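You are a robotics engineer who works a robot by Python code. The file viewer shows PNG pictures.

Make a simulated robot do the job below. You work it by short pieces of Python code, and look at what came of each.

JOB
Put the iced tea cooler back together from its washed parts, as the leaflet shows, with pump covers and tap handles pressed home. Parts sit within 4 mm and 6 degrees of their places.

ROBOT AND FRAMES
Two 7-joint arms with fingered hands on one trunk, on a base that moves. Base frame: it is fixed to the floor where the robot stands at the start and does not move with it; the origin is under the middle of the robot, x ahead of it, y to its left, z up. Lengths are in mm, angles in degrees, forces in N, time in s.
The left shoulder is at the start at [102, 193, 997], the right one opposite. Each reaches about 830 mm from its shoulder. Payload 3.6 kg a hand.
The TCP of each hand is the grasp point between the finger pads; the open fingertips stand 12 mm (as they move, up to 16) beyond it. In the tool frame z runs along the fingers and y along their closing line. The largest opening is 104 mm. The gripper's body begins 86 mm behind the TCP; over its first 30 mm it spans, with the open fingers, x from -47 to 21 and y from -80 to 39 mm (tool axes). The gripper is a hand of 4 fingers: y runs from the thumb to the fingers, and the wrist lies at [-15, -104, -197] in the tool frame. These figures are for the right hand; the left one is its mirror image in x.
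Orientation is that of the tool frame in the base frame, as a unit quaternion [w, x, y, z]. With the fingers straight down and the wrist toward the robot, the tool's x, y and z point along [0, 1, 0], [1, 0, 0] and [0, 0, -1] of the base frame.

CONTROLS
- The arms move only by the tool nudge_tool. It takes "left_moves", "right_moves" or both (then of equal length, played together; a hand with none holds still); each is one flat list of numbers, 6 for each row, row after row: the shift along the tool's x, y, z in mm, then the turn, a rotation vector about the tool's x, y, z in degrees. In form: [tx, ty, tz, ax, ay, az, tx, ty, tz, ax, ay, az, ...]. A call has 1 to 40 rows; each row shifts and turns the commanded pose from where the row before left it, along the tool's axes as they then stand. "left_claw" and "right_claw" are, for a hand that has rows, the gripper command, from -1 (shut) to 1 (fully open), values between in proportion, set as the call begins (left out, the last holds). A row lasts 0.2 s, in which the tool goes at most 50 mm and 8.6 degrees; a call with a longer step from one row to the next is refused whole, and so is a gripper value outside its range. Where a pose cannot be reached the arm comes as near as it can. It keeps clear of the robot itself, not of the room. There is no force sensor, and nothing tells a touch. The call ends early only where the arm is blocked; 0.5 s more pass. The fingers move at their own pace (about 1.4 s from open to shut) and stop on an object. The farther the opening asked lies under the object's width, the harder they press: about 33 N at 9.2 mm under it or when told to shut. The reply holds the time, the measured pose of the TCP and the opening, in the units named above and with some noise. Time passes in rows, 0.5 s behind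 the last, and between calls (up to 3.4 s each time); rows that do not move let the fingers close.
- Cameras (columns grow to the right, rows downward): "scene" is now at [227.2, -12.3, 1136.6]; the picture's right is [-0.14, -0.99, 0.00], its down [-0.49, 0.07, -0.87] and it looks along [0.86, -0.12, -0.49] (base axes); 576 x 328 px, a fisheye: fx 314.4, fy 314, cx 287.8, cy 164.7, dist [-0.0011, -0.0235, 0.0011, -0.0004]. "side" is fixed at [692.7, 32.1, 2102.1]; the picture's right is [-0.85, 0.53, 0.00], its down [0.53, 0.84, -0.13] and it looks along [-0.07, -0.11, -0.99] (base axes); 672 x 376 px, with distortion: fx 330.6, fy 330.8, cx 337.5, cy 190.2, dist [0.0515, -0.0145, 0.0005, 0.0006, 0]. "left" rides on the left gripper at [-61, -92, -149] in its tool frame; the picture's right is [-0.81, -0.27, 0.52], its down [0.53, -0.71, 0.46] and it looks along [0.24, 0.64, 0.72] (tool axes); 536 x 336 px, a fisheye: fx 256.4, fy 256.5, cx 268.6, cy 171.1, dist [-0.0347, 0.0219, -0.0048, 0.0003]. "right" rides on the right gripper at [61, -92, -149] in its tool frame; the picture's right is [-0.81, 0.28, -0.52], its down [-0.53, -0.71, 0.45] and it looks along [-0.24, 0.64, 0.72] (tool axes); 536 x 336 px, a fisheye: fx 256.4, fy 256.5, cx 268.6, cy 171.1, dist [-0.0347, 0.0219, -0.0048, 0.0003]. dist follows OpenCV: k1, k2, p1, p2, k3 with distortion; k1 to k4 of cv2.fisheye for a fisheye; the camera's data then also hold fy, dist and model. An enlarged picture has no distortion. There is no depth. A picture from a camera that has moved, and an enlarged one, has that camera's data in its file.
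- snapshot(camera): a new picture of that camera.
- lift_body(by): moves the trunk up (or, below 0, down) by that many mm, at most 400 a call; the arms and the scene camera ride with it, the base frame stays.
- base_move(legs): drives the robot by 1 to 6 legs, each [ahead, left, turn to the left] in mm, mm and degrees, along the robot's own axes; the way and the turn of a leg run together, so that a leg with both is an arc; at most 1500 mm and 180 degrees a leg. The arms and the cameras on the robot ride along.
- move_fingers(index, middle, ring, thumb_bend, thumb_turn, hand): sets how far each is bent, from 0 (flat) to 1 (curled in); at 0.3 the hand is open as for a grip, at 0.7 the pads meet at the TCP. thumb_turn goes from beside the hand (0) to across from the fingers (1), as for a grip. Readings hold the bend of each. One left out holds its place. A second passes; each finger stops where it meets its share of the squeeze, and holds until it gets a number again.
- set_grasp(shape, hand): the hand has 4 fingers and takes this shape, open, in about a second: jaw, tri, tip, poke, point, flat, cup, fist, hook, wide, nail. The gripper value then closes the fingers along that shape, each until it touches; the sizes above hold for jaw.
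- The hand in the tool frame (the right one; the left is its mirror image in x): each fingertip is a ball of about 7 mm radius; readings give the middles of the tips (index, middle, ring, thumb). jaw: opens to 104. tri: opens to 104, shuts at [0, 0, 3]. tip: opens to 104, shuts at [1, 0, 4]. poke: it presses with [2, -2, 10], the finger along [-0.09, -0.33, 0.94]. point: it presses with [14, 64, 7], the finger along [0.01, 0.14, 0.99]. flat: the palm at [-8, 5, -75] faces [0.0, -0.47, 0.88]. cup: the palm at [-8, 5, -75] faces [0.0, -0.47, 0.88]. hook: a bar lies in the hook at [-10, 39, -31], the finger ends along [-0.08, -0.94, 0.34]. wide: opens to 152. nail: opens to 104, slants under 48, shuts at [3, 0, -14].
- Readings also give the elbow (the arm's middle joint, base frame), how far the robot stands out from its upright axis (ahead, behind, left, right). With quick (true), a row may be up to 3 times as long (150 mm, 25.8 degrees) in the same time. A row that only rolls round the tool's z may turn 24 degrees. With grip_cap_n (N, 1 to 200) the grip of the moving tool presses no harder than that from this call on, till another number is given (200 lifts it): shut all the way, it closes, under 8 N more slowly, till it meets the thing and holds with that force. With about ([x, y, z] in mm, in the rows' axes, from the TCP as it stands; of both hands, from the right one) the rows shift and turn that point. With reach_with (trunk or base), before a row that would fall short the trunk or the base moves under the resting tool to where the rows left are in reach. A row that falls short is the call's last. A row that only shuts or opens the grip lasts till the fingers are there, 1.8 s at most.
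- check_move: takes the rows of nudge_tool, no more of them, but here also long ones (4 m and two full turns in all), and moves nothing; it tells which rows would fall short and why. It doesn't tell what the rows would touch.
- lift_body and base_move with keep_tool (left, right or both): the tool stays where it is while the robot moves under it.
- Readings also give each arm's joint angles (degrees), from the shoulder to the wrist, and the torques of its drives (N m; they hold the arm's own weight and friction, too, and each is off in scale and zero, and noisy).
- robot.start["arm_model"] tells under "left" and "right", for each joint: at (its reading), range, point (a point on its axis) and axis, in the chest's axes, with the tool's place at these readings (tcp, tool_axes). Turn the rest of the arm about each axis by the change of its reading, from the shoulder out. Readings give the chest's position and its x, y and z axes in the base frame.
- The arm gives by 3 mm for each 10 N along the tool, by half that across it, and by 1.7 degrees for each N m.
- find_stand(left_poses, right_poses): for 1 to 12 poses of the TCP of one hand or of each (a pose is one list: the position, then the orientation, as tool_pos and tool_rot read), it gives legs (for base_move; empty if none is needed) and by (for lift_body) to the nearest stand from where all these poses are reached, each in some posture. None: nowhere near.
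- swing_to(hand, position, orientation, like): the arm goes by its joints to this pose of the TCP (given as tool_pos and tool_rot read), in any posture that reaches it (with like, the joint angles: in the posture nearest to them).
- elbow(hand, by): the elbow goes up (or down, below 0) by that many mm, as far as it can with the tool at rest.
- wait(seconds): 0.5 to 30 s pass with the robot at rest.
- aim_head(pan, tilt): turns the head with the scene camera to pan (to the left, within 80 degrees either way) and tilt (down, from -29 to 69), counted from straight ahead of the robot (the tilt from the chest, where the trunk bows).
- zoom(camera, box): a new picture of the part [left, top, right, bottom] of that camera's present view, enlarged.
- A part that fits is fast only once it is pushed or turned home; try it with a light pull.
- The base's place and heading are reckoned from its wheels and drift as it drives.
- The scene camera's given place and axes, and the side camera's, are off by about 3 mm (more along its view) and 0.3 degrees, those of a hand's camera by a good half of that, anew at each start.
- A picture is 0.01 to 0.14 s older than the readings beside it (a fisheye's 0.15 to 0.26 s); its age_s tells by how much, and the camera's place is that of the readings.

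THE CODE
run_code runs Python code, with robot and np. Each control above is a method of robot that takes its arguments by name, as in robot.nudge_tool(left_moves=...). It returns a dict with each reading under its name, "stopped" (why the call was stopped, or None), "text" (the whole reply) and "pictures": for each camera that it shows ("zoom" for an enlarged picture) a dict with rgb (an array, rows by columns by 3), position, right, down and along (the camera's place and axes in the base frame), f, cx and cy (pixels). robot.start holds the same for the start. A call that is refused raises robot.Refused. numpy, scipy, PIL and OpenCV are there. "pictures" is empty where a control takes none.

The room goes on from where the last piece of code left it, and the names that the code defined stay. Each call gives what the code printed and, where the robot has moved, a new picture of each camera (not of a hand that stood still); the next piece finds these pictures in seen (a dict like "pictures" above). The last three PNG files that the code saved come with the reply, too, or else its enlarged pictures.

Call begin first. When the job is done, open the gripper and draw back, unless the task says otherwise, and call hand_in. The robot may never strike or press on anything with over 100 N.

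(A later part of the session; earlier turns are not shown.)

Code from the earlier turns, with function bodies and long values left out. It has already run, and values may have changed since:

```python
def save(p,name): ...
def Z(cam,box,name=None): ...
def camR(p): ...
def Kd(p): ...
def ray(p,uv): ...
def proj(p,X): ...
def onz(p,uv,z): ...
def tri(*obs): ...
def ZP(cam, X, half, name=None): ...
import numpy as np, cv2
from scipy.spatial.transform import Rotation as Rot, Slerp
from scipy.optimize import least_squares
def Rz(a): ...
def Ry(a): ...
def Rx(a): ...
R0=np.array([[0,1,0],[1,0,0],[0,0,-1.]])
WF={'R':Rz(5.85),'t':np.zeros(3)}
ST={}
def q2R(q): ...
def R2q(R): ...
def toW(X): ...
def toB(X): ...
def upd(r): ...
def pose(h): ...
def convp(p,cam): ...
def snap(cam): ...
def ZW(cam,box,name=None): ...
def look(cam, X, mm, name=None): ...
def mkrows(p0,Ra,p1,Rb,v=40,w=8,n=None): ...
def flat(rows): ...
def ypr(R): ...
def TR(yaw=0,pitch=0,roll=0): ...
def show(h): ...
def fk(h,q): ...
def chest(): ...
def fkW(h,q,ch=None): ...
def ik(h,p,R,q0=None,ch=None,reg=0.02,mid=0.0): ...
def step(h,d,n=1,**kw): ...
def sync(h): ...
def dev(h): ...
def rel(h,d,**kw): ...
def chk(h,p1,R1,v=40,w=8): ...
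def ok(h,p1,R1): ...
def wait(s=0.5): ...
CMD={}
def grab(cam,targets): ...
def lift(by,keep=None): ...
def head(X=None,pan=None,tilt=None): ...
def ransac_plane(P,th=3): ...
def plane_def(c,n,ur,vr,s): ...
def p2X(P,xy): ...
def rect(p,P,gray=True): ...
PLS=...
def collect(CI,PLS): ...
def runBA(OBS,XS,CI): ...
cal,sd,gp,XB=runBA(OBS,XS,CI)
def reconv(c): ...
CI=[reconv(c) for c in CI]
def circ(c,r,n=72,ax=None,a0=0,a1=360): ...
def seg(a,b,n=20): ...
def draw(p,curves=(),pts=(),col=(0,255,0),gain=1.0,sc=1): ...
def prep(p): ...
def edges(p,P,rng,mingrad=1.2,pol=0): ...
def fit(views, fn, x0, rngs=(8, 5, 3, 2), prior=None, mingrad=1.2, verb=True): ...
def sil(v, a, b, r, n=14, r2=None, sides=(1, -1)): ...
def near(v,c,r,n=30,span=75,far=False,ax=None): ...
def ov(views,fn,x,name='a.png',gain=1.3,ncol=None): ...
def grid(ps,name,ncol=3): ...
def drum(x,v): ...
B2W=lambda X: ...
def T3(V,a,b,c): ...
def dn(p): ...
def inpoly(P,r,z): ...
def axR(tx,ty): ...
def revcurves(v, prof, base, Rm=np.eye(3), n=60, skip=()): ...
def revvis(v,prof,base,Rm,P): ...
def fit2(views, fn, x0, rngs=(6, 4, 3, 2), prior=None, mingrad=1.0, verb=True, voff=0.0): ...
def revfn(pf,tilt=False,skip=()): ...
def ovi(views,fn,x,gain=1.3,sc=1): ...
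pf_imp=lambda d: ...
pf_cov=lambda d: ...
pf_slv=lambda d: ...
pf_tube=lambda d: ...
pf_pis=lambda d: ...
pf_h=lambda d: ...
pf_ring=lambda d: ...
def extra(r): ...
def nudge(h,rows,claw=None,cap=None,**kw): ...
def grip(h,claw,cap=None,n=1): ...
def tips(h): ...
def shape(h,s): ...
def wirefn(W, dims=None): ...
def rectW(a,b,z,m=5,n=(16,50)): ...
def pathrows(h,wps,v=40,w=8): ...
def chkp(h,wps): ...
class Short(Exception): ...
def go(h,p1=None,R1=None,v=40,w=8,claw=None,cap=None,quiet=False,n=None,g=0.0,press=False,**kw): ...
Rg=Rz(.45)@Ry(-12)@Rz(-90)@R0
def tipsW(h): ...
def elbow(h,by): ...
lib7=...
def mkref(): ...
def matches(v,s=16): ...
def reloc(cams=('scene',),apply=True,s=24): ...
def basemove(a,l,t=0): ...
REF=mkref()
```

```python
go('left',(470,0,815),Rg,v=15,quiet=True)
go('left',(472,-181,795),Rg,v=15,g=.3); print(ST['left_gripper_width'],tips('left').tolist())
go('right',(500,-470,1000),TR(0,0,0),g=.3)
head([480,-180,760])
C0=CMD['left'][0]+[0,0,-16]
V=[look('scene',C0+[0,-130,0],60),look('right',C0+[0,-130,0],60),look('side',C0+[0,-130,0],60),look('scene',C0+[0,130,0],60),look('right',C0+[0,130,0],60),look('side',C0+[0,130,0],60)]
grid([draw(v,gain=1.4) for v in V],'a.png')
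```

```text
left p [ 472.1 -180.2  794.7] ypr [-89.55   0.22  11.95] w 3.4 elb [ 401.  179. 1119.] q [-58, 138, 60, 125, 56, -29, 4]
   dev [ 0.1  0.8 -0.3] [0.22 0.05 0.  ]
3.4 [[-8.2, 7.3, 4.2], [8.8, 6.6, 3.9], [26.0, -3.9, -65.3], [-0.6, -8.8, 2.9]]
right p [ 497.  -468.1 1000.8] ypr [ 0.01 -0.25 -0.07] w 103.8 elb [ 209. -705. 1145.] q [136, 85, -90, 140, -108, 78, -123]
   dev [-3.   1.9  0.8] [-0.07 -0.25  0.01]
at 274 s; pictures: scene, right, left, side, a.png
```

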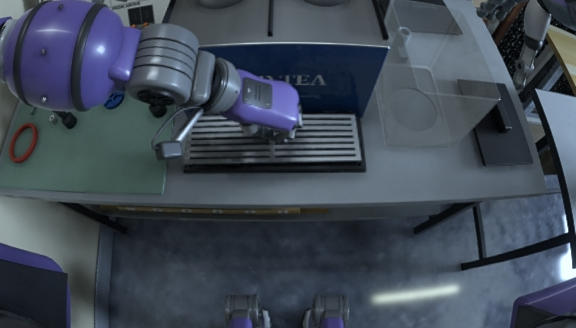

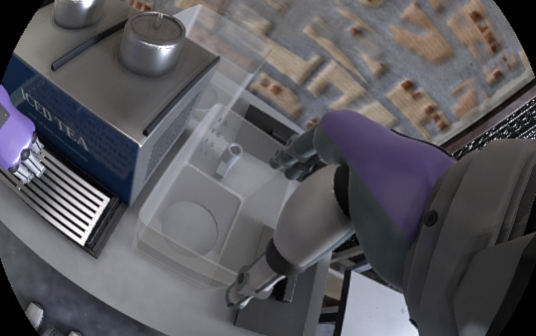

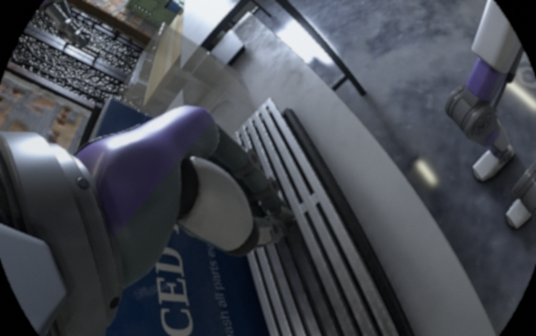

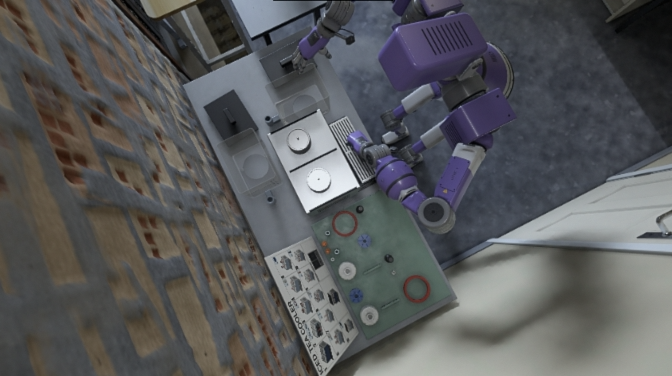

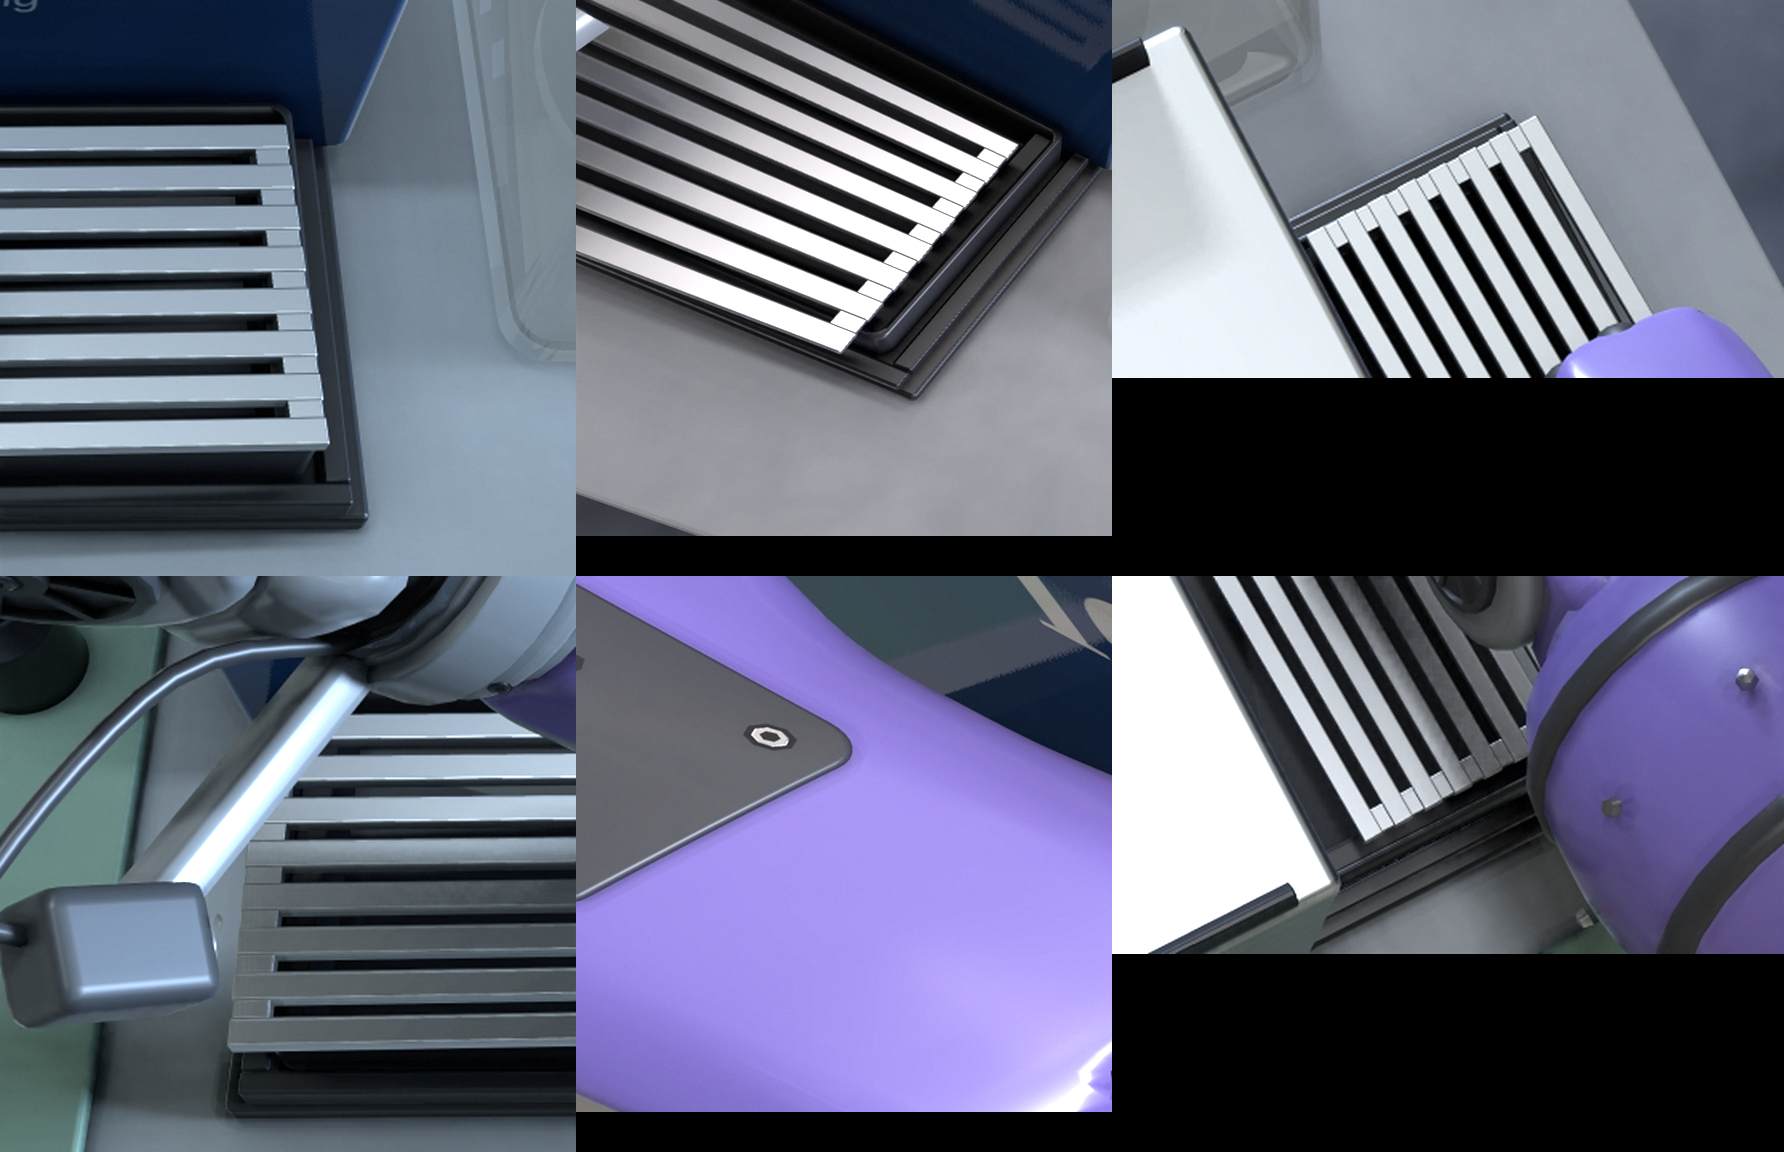

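```python
def pnp(obs,x0,prior=None):
    def res(x):
        Rm=Rot.from_rotvec(x[3:],degrees=True).as_matrix()
        return np.r_[np.concatenate([proj(v,Rm@np.array(P,float)+x[:3])-uv for v,P,uv in obs]),(x-x0)/(np.array(prior) if prior else 1e3)]
    s=least_squares(res,np.array(x0,float),loss='soft_l1',f_scale=3); print('pnp',s.x.round(2),s.fun[:-6].round(0)); return s.x
a,b=41.5,139.7
x=pnp([(V[0],(a,-b,0),(286,125)),(V[1],(a,-b,0),(442,145)),(V[2],(a,-b,0),(195,234)),(V[0],(-a,-b,0),(329,443)),(V[1],(-a,-b,0),(267,351)),(V[2],(-a,-b,0),(423,115)),(V[3],(-a,b,0),(229,471)),(V[5],(a,b,0),(253,264))],np.r_[C0,0,0,2])
def toolfor(h,x,tp,tR):
    # tool pose that brings a held part from pose x (pos, rotvec) to (tp,tR)
    p,R=CMD[h]; Rm=Rot.from_rotvec(x[3:6],degrees=True).as_matrix(); D=tR@Rm.T
    return np.array(tp,float)+D@(p-x[:3]), D@R
p1,R1=toolfor('left',x,(490,-181.0,768),Rz(.45)); print(p1,ypr(R1))
go('left',p1,R1,v=4,w=1); wait()
C0=np.array([490,-181,768.])
V=[look('scene',C0+[0,-130,0],60),look('right',C0+[0,-130,0],60),look('side',C0+[0,-130,0],60),look('scene',C0+[0,130,0],60),look('side',C0+[0,130,0],60)]
fg=wirefn(rectW(41.5,139.7,0,1))
grid(ovi(V,fg,np.r_[C0,0,0,.45]),'a.png')
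```

```text
pnp [ 472.45 -180.05  780.53    2.6    -1.42    2.34] [ 2.  1.  1. -2. -1.  1.  2.  1. -1. -1.  1.  1.  1. -1.  2.  1.]
[ 489.91 -181.05  782.4 ] [-91.41  -2.55  10.6 ]
left p [ 489.9 -180.1  785.3] ypr [-91.3   -2.56  10.62] w 3.4 elb [ 408.  175. 1126.] q [-56, 140, 54, 119, 67, -19, -6]
   dev [0.  0.9 2.9] [-0.01 -0.03  0.11]
at 276 s; pictures: scene, left, side, a.png
```

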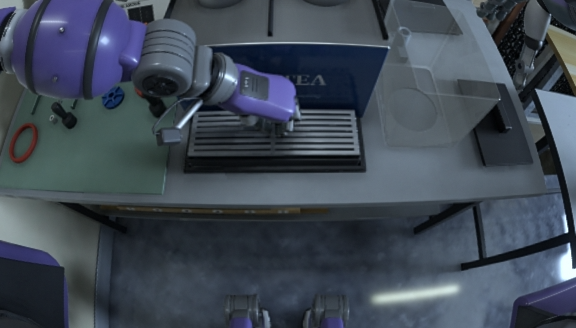

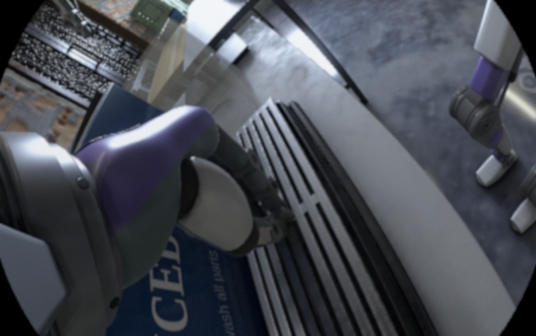

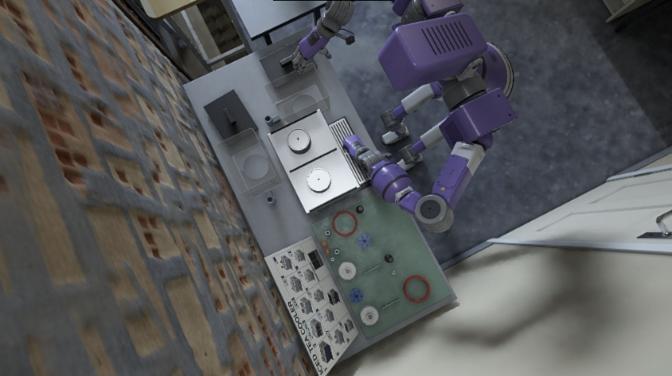

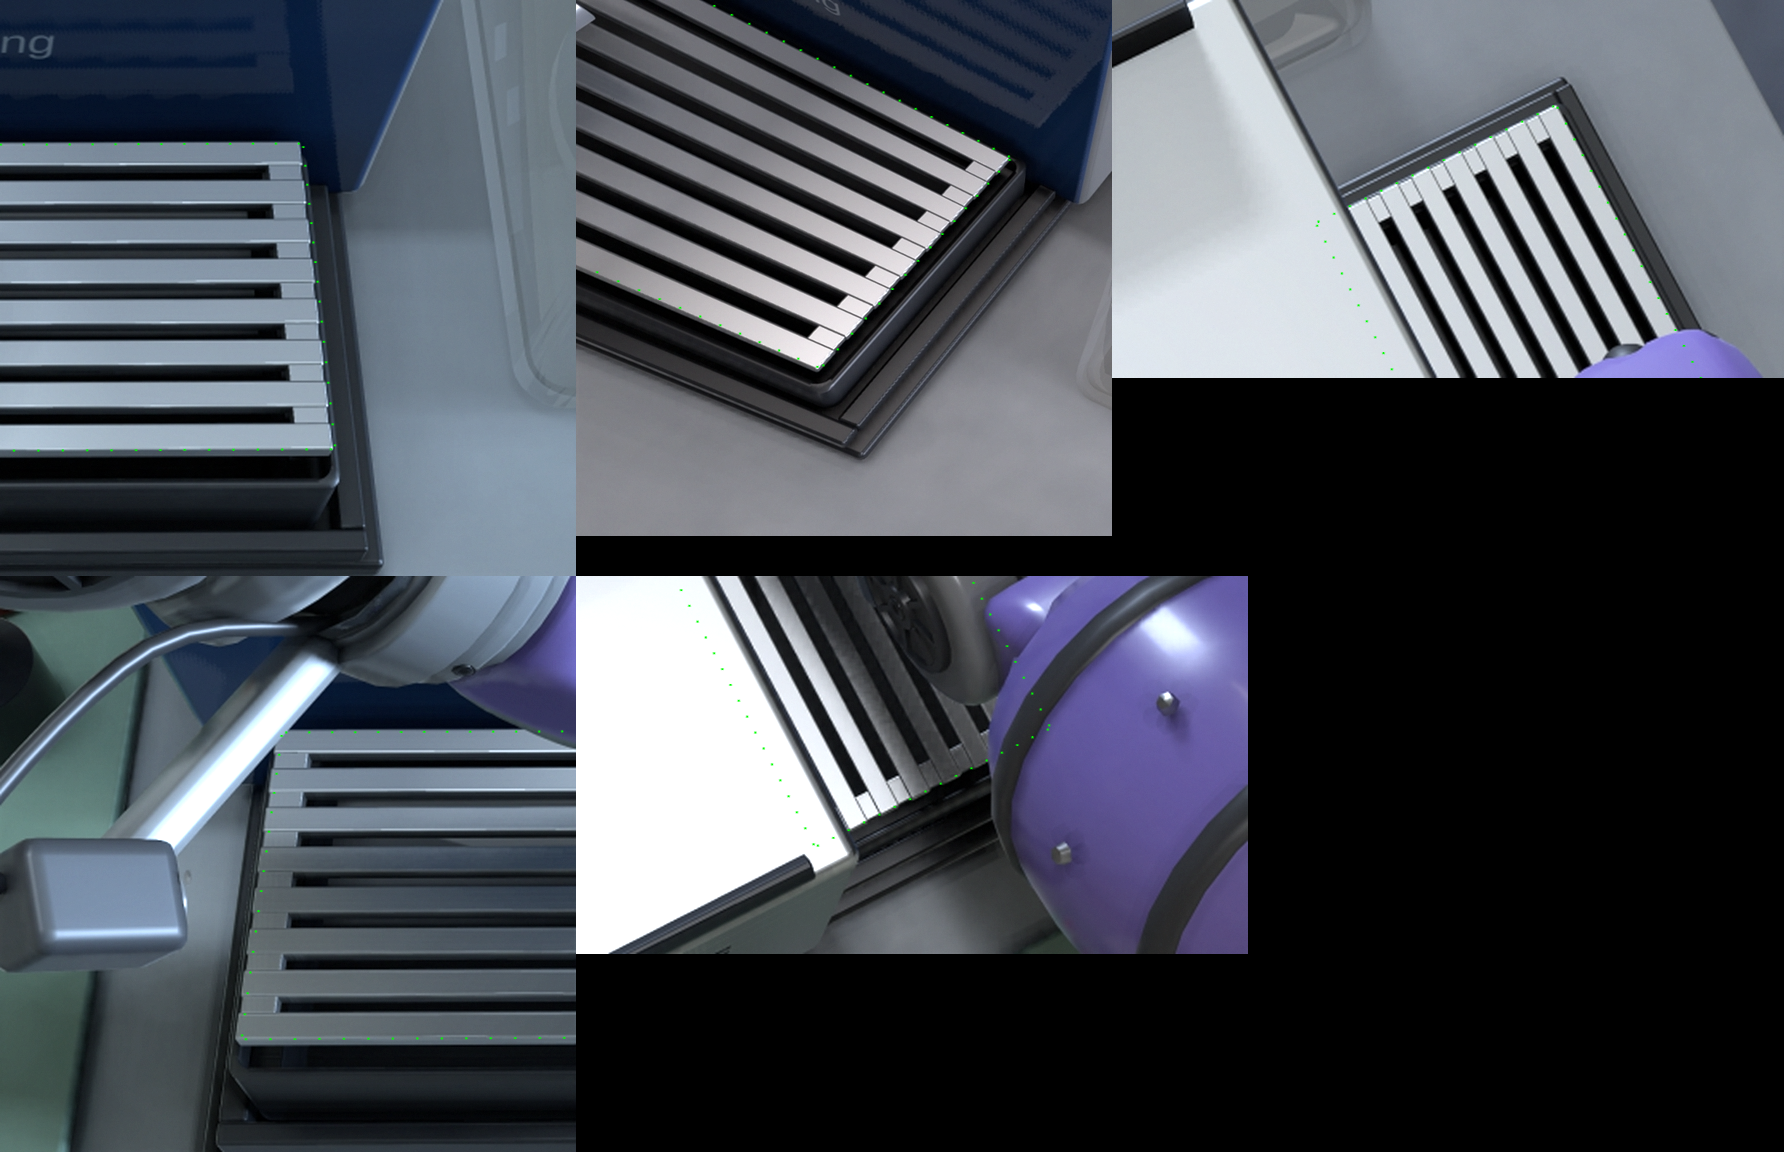

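```python
c1=tri((V[0],(338,483)),(V[1],(824-576,392)));c2=onz(V[3],(230,493),c1[0][2]);print(c1,c2,onz(V[0],(338,483),c1[0][2]))
cy=(onz(V[0],(338,483),c1[0][2])[1]+c2[1])/2+0.36; print(cy)
d=np.array([0,np.clip(cy+181-0.3,-1,1),0])
rel('left',d+[0,0,-7],v=2)
rel('left',[0,0,-7],v=1.5,press=True); wait()
V=[look('scene',C0+[0,-130,0],60),look('right',C0+[0,-130,0],60),look('scene',C0+[0,130,0],60)]
grid(ovi(V,fg,np.r_[C0+[0,0,-14],0,0,.45]),'a.png')
```

```text
(array([ 445.7, -324.1,  756.6]), array([0.2, 0.2])) [444.73 -35.94 756.6 ] [ 445.93 -323.94  756.6 ]
-179.58379710623407
left p [ 489.7 -180.3  776.6] ypr [-91.05  -2.36  10.6 ] w 3.7 elb [ 412.  168. 1120.] q [-57, 141, 54, 118, 66, -19, -5]
   dev [-0.3 -0.3  1.2] [ 0.19 -0.01  0.36]
left p [ 490.6 -179.5  773.8] ypr [-91.19  -2.69  10.63] w 4.1 elb [ 410.  169. 1121.] q [-57, 141, 54, 117, 66, -18, -6]
   dev [0.7 0.5 5.4] [-0.14 -0.03  0.22]
at 279 s; pictures: scene, left, side, a.png
```

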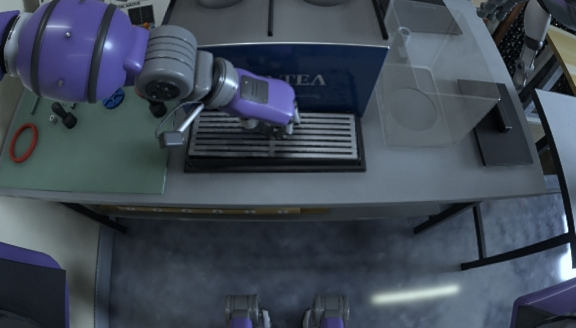

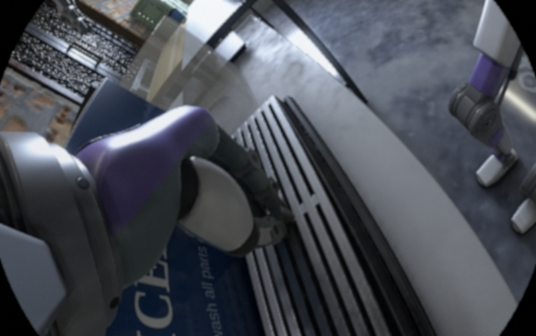

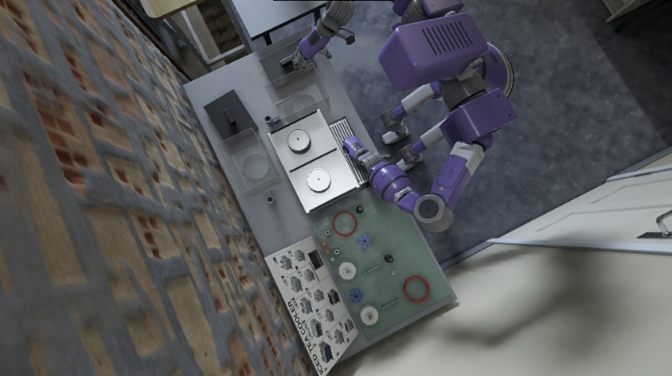

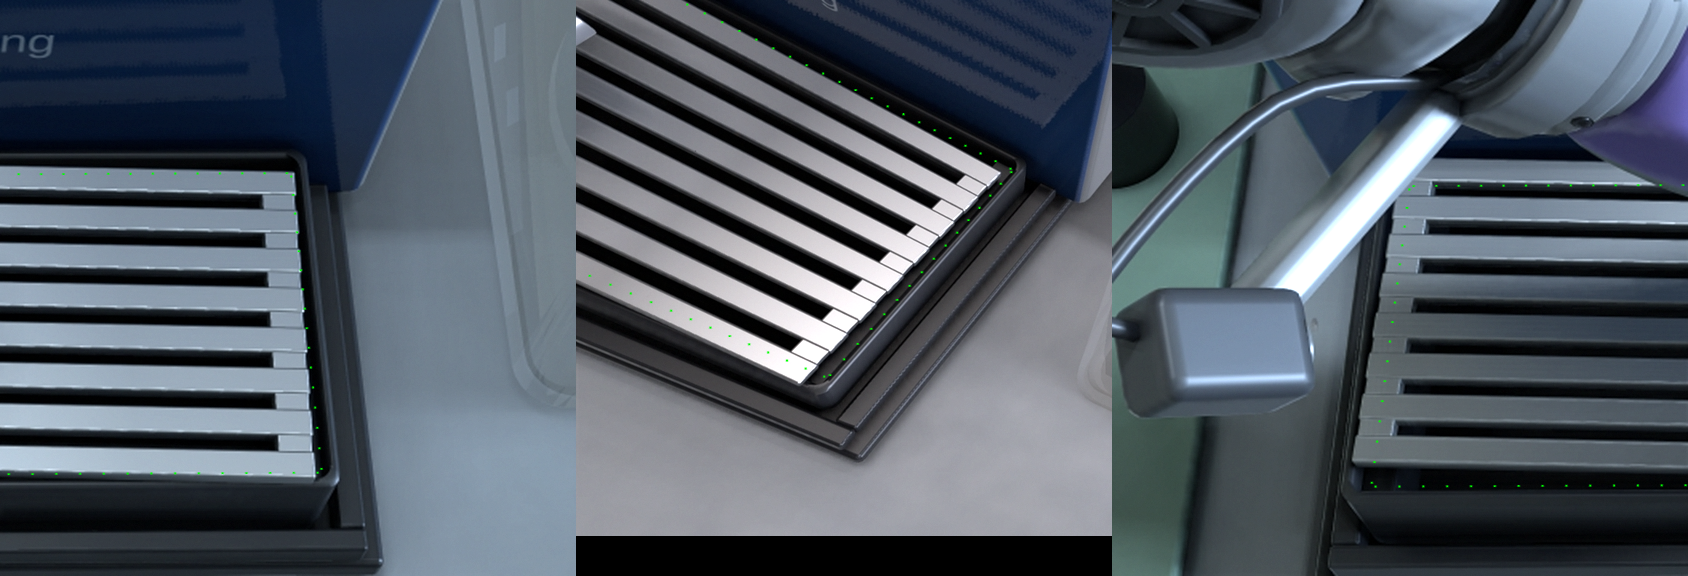

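```python
print(tips('left').tolist())
rel('left',[0,0,10],v=2); wait(); print(tips('left').tolist())
C0=np.array([490,-181,763.])
V=[look('scene',C0+[0,-130,0],60),look('right',C0+[0,-130,0],60),look('side',C0+[0,-130,0],60),look('scene',C0+[0,130,0],60),look('side',C0+[0,130,0],60)]
grid([draw(v,gain=1.4) for v in V],'a.png')
```

```text
[[-7.9, 6.8, 2.8], [8.5, 7.2, 3.7], [26.0, -3.9, -65.3], [-0.6, -10.0, 3.2]]
left p [ 492.4 -179.4  779.8] ypr [-91.17  -2.47  10.5 ] w 3.8 elb [ 410.  173. 1126.] q [-56, 140, 54, 118, 69, -19, -8]
   dev [2.5 0.7 1.4] [0.09 0.1  0.23]
[[-7.9, 6.8, 2.8], [8.5, 7.2, 3.7], [26.0, -3.9, -65.3], [-0.6, -10.0, 3.2]]
at 281 s; pictures: scene, left, side, a.png
```

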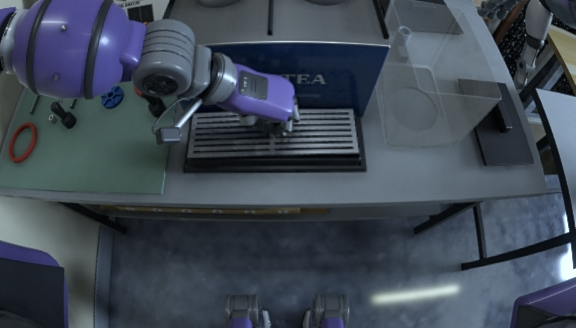

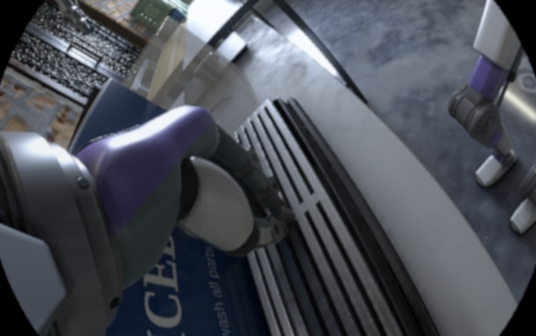

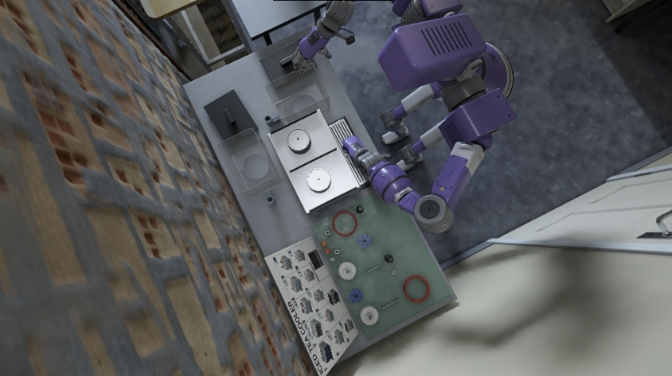

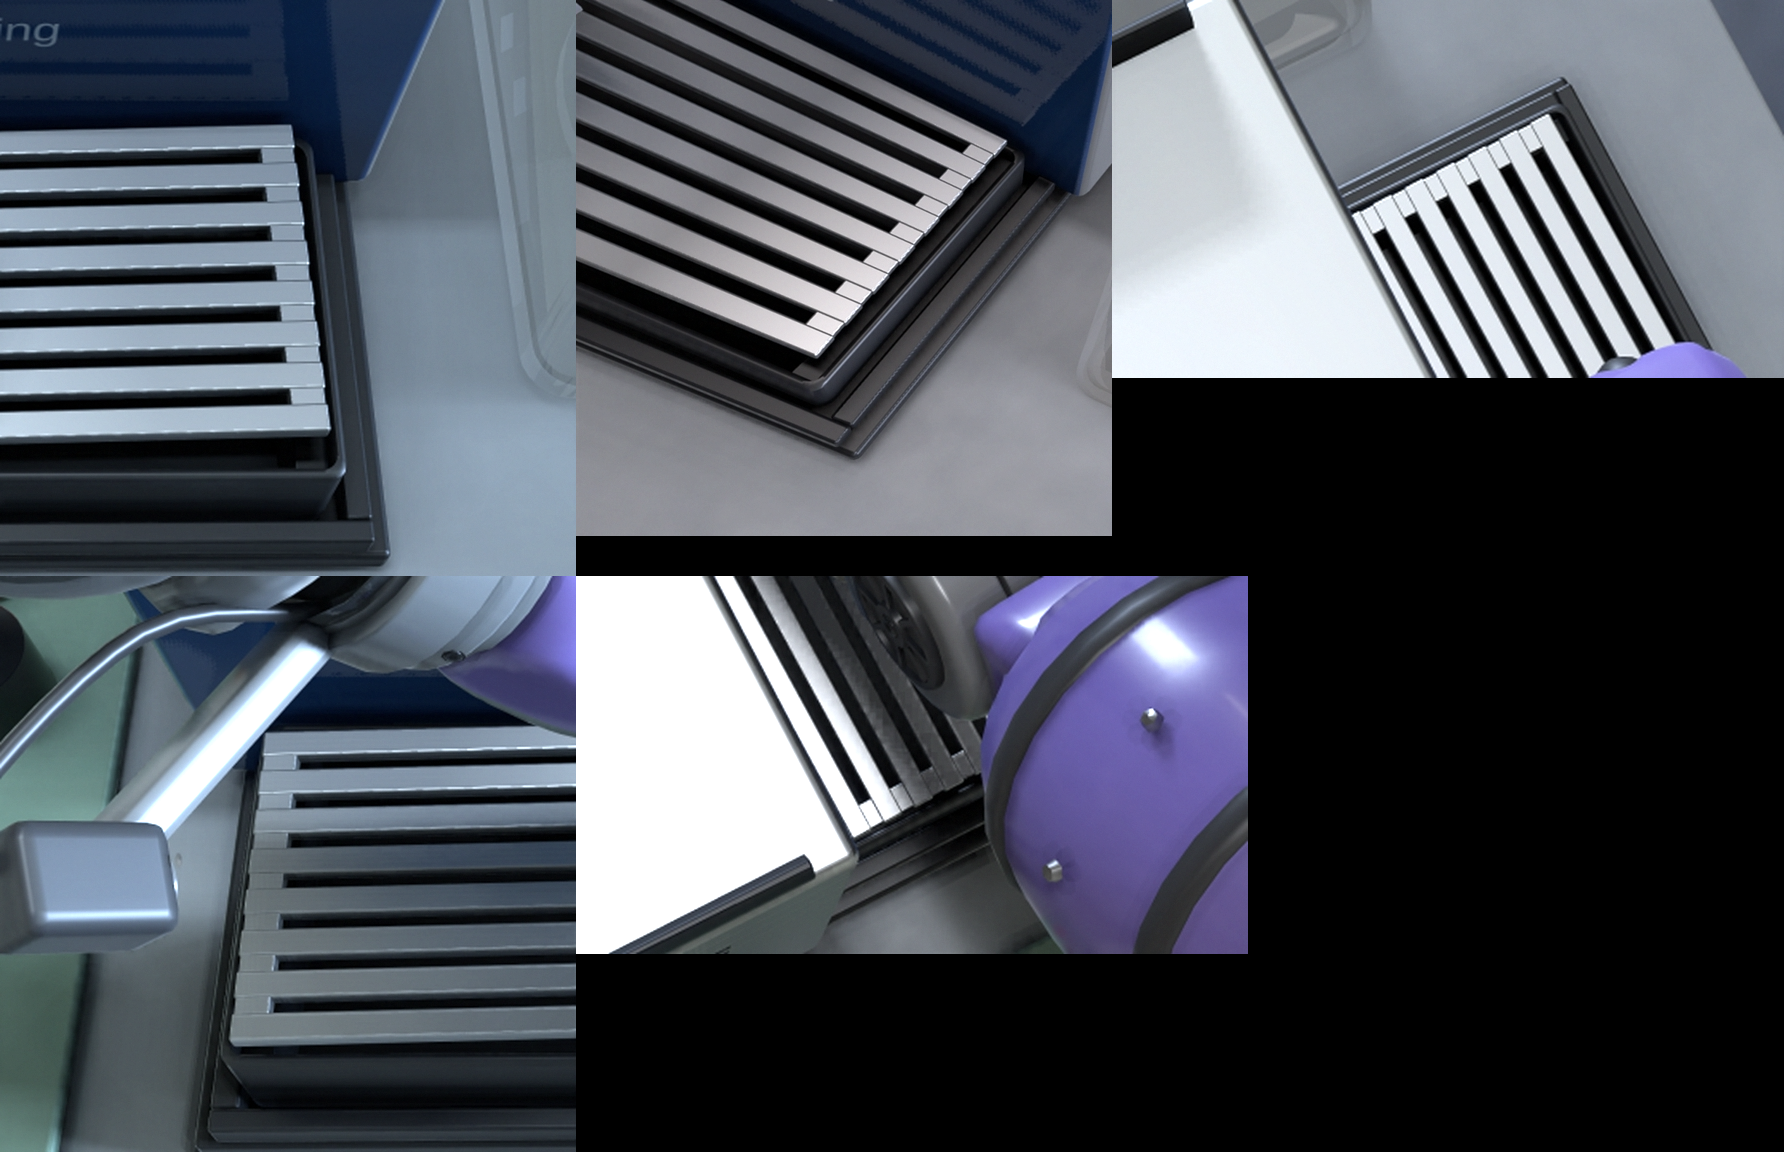

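```python
x=pnp([(V[0],(a,-b,0),(292,125)),(V[1],(a,-b,0),(431,139)),(V[0],(-a,-b,0),(329,429)),(V[1],(-a,-b,0),(241,356)),(V[2],(-a,-b,0),(437,114)),(V[3],(-a,b,0),(229,464)),(V[3],(a,b,0),(265,157))],np.r_[C0,0,0,1])
def gmeas(x):
    wait(); c=x[:3]
    V=[look('scene',c+[0,-120,0],60),look('right',c+[0,-120,0],60),look('scene',c+[0,120,0],60)]
    return fit2(V,fg,x,rngs=(8,5,3,2),prior=[3,3,3,2,2,2]),V
x,V=gmeas(x)
TC=np.array([490.2,-179.8])
p1,R1=toolfor('left',x,np.r_[TC,763.5],Rz(.27)); go('left',p1,R1,v=1,w=.4)
x,V=gmeas(np.r_[TC,763.5,0,0,.27]); grid(ovi(V,fg,x),'a.png')
```

```text
pnp [ 490.41 -178.26  765.2    -0.71    0.19    1.37] [ 1.  0.  1. -0.  1.  1.  0. -2.  2.  1. -0. -0. -0.  0.]
fit [ 490.28 -178.37  765.21   -0.99   -0.22    1.28] ['scene 25/132', 'right 8/132', 'scene 38/132'] []
left p [ 490.4 -182.2  778. ] ypr [-92.47  -1.55  10.36] w 3.8 elb [ 413.  163. 1132.] q [-55, 142, 53, 118, 70, -19, -9]
   dev [ 0.6 -0.5  1.3] [ 0.01 -0.01 -0.06]
fit [ 489.43 -180.9   763.3     1.09   -0.51    1.17] ['scene 21/132', 'right 31/132', 'scene 30/132'] []
at 283 s; pictures: scene, side, a.png
```

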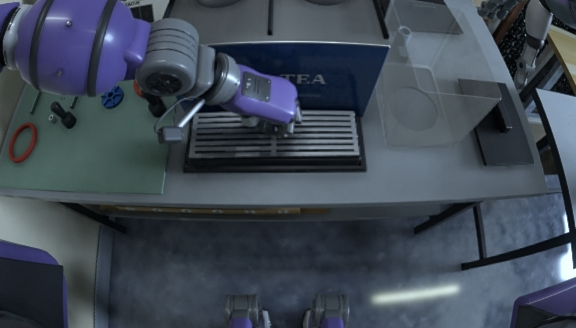

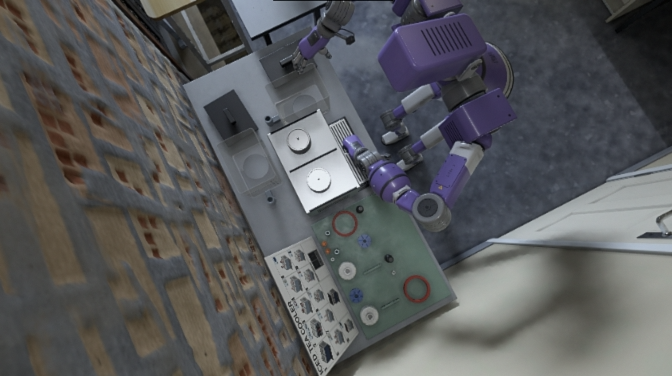

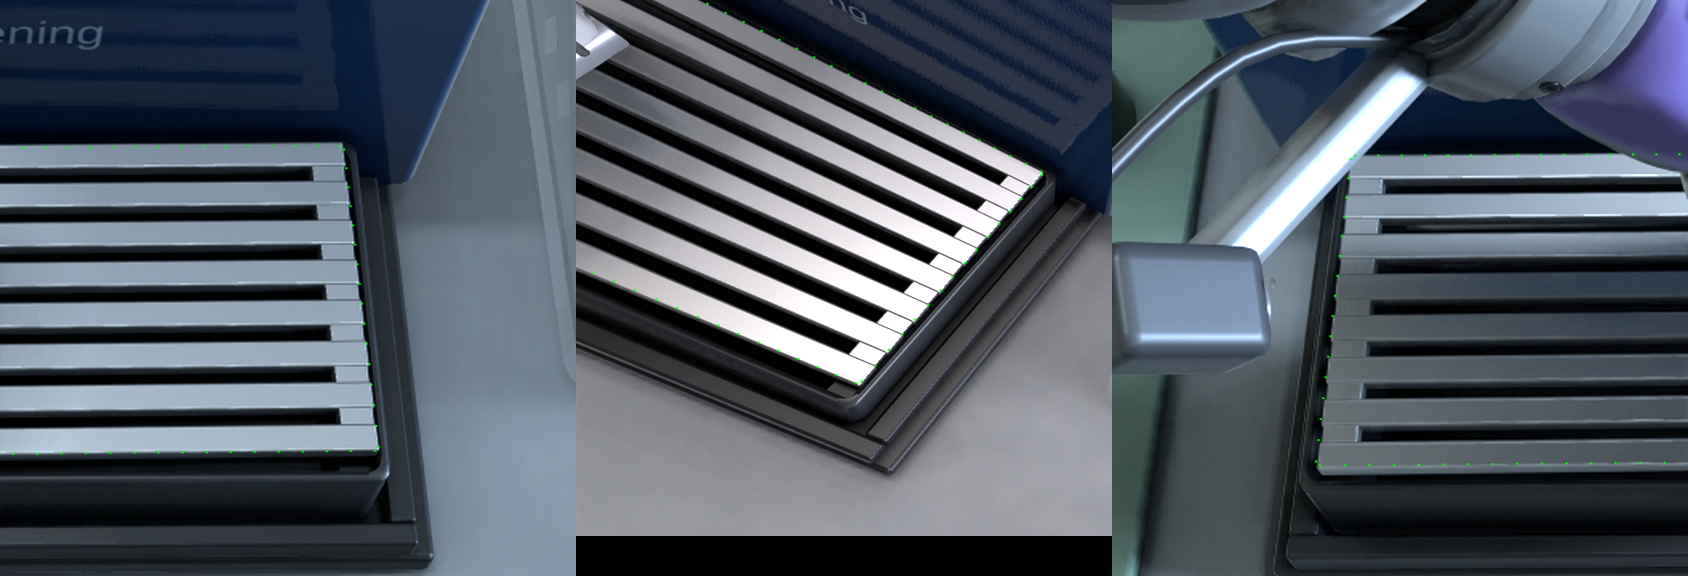

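```python
rel('left',[0,0,4],v=2,quiet=True)
x,V=gmeas(np.r_[TC,767,0.5,0,.6])
p1,R1=toolfor('left',x,np.r_[TC+[2.0,0],765.5],Rz(.27)@Ry(-4)); go('left',p1,R1,v=1,w=1)
x,V=gmeas(np.r_[TC+[2.0,0],765.5,0,-4,.27]); grid(ovi(V,fg,x),'a.png')
```

```text
fit [ 489.8  -180.29  767.44    0.91   -0.32    0.24] ['scene 28/132', 'right 9/132', 'scene 36/132'] []
left p [ 490.5 -180.4  780.6] ypr [-92.66  -2.55  13.9 ] w 2.5 elb [ 404.  177. 1114.] q [-58, 139, 57, 120, 60, -21, -4]
   dev [-0.9  0.6  1.9] [-0.24  0.18 -0.14]
fit [ 491.31 -179.77  765.81    0.73   -2.73    0.57] ['scene 23/132', 'right 27/132', 'scene 27/132'] []
at 286 s; pictures: scene, left, side, a.png
```

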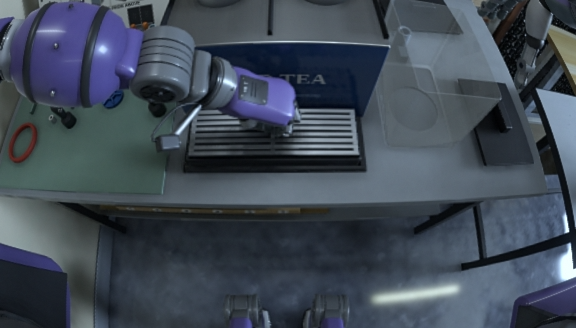

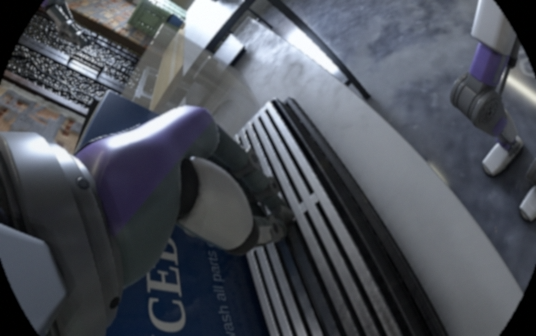

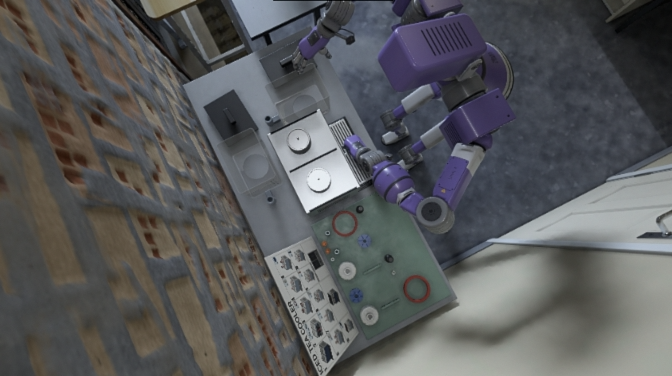

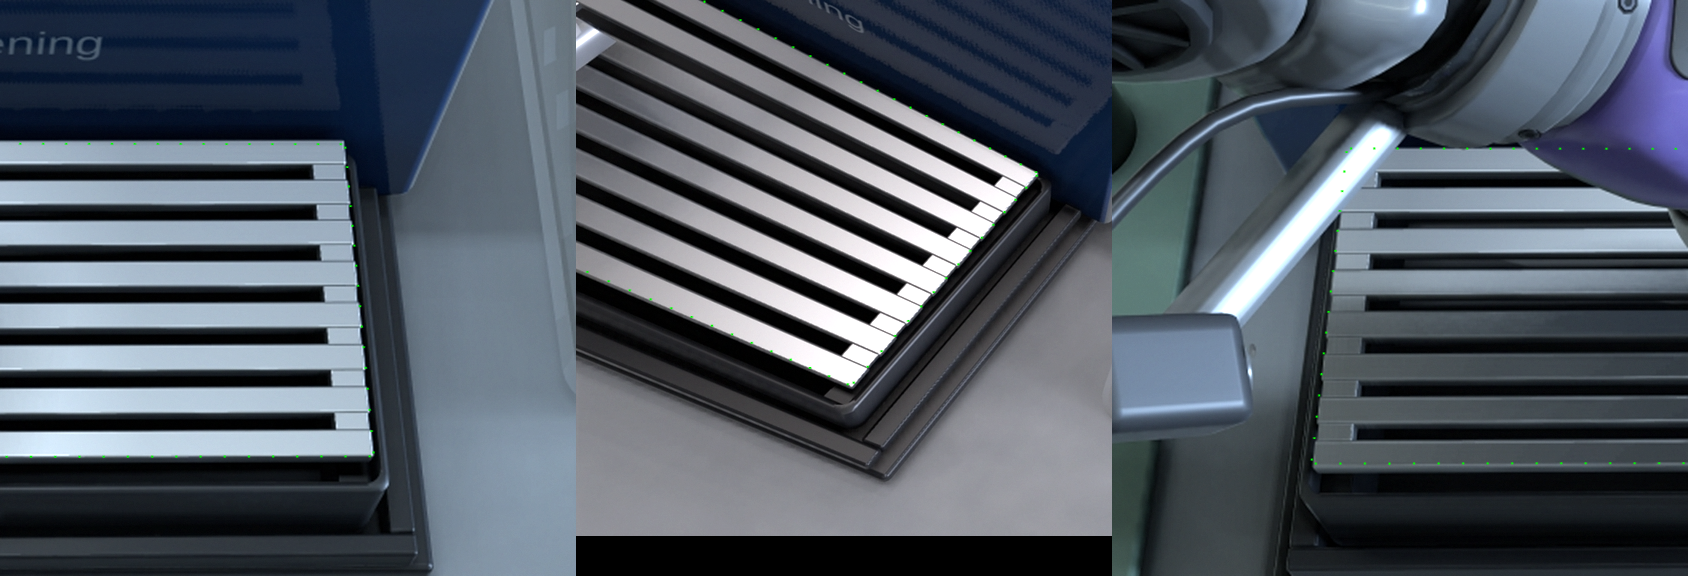

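```python
rel('left',[0,-0.1,-7],v=1.5,press=True)
x,V=gmeas(np.r_[TC+[1.2,0],759,0.3,-2.7,.4])
rel('left',[-2.2,0,-1.5],v=1,press=True)
x,V=gmeas(x+[-1.5,0,-1,0,0,0]); out=ovi(V,fg,x)
rel('left',[0,0,-1.5],v=1,press=True)
grip('left',-0.55,n=3); 
x,V=gmeas(np.r_[TC,755,0,0,.3]); grid(out+ovi(V,fg,x),'a.png')
```

```text
left p [ 492.1 -179.8  773.6] ypr [-92.65  -2.44  13.78] w 2.5 elb [ 405.  176. 1107.] q [-59, 139, 57, 119, 59, -20, -4]
   dev [0.7 1.3 1.9] [-0.13  0.29 -0.12]
fit [ 492.02 -179.54  758.72   -0.12   -2.66    0.65] ['scene 17/132', 'right 38/132', 'scene 26/132'] []
left p [ 489.3 -179.5  771.4] ypr [-92.66  -2.55  13.9 ] w 4.0 elb [ 405.  178. 1108.] q [-60, 139, 57, 119, 58, -21, -3]
   dev [0.1 1.6 1.2] [-0.24  0.18 -0.14]
fit [ 490.34 -179.12  757.67   -0.12   -3.64   -0.47] ['scene 40/132', 'right 11/132', 'scene 22/132'] []
left p [ 490.5 -180.3  771.8] ypr [-92.66  -2.55  13.9 ] w 3.9 elb [ 406.  176. 1110.] q [-60, 139, 57, 119, 58, -21, -3]
   dev [1.3 0.9 3.1] [-0.24  0.18 -0.14]
fit [ 490.14 -179.87  757.03   -0.39   -2.42   -0.53] ['scene 25/132', 'right 30/132', 'scene 24/132'] []
at 292 s; pictures: scene, left, side, a.png
```

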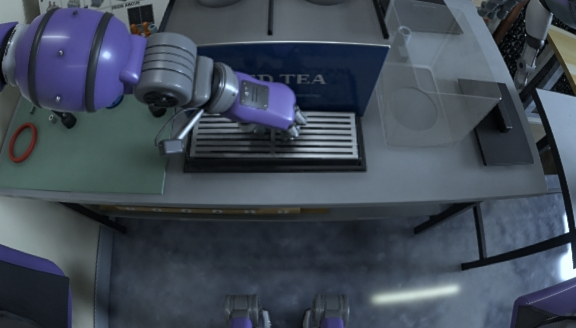

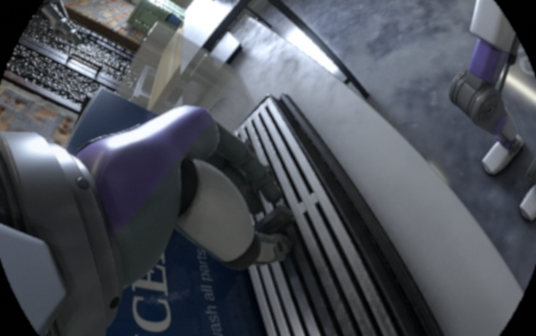

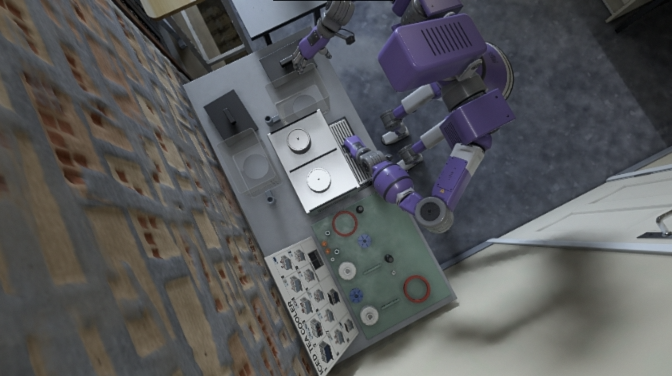

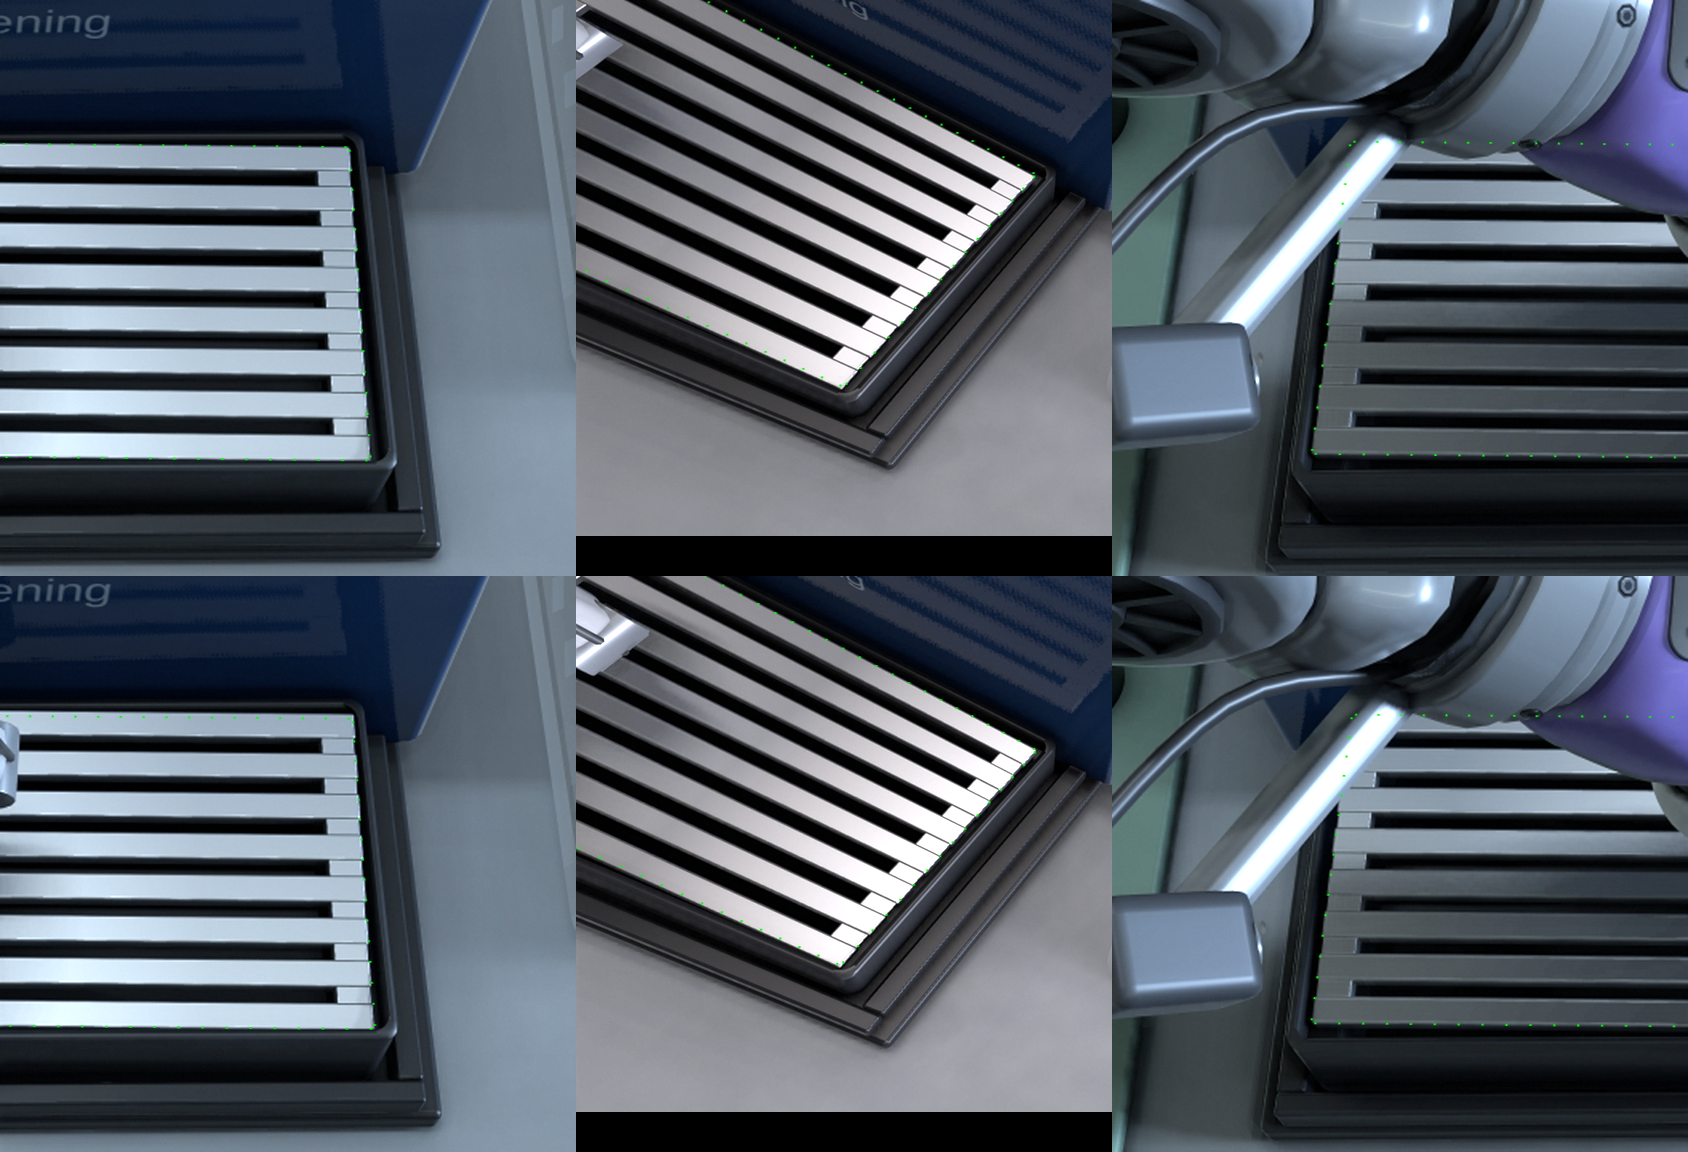

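```python
rel('left',[-3,0,25],v=5)
go('left',(475,-215,805),Rz(.45)@Ry(-14)@Rz(-90)@R0,v=15); 
x,V=gmeas(x); V+=[look('scene',[530,-50,757],20),look('scene',[450,-50,757],20),look('scene',[530,-310,757],20)]
grid(ovi(V[:3],fg,x)+[draw(v,gain=2.2) for v in V[3:]],'a.png')
```

```text
left p [ 485.9 -180.7  796.7] ypr [-92.52  -2.34  13.88] w 24.7 elb [ 400.  184. 1125.] q [-56, 138, 57, 122, 61, -22, -3]
   dev [-0.3  0.4  3. ] [-0.03  0.18  0.01]
left p [ 475.1 -213.2  807.3] ypr [-89.57   0.07  13.68] w 24.7 elb [ 414.  158. 1109.] q [-61, 143, 65, 125, 53, -34, 10]
   dev [0.1 1.8 2.3] [ 0.07  0.32 -0.02]
fit [ 490.01 -179.8   757.62   -0.22   -3.     -0.51] ['scene 26/132', 'right 32/132', 'scene 17/132'] []
at 295 s; pictures: scene, left, side, a.png
```

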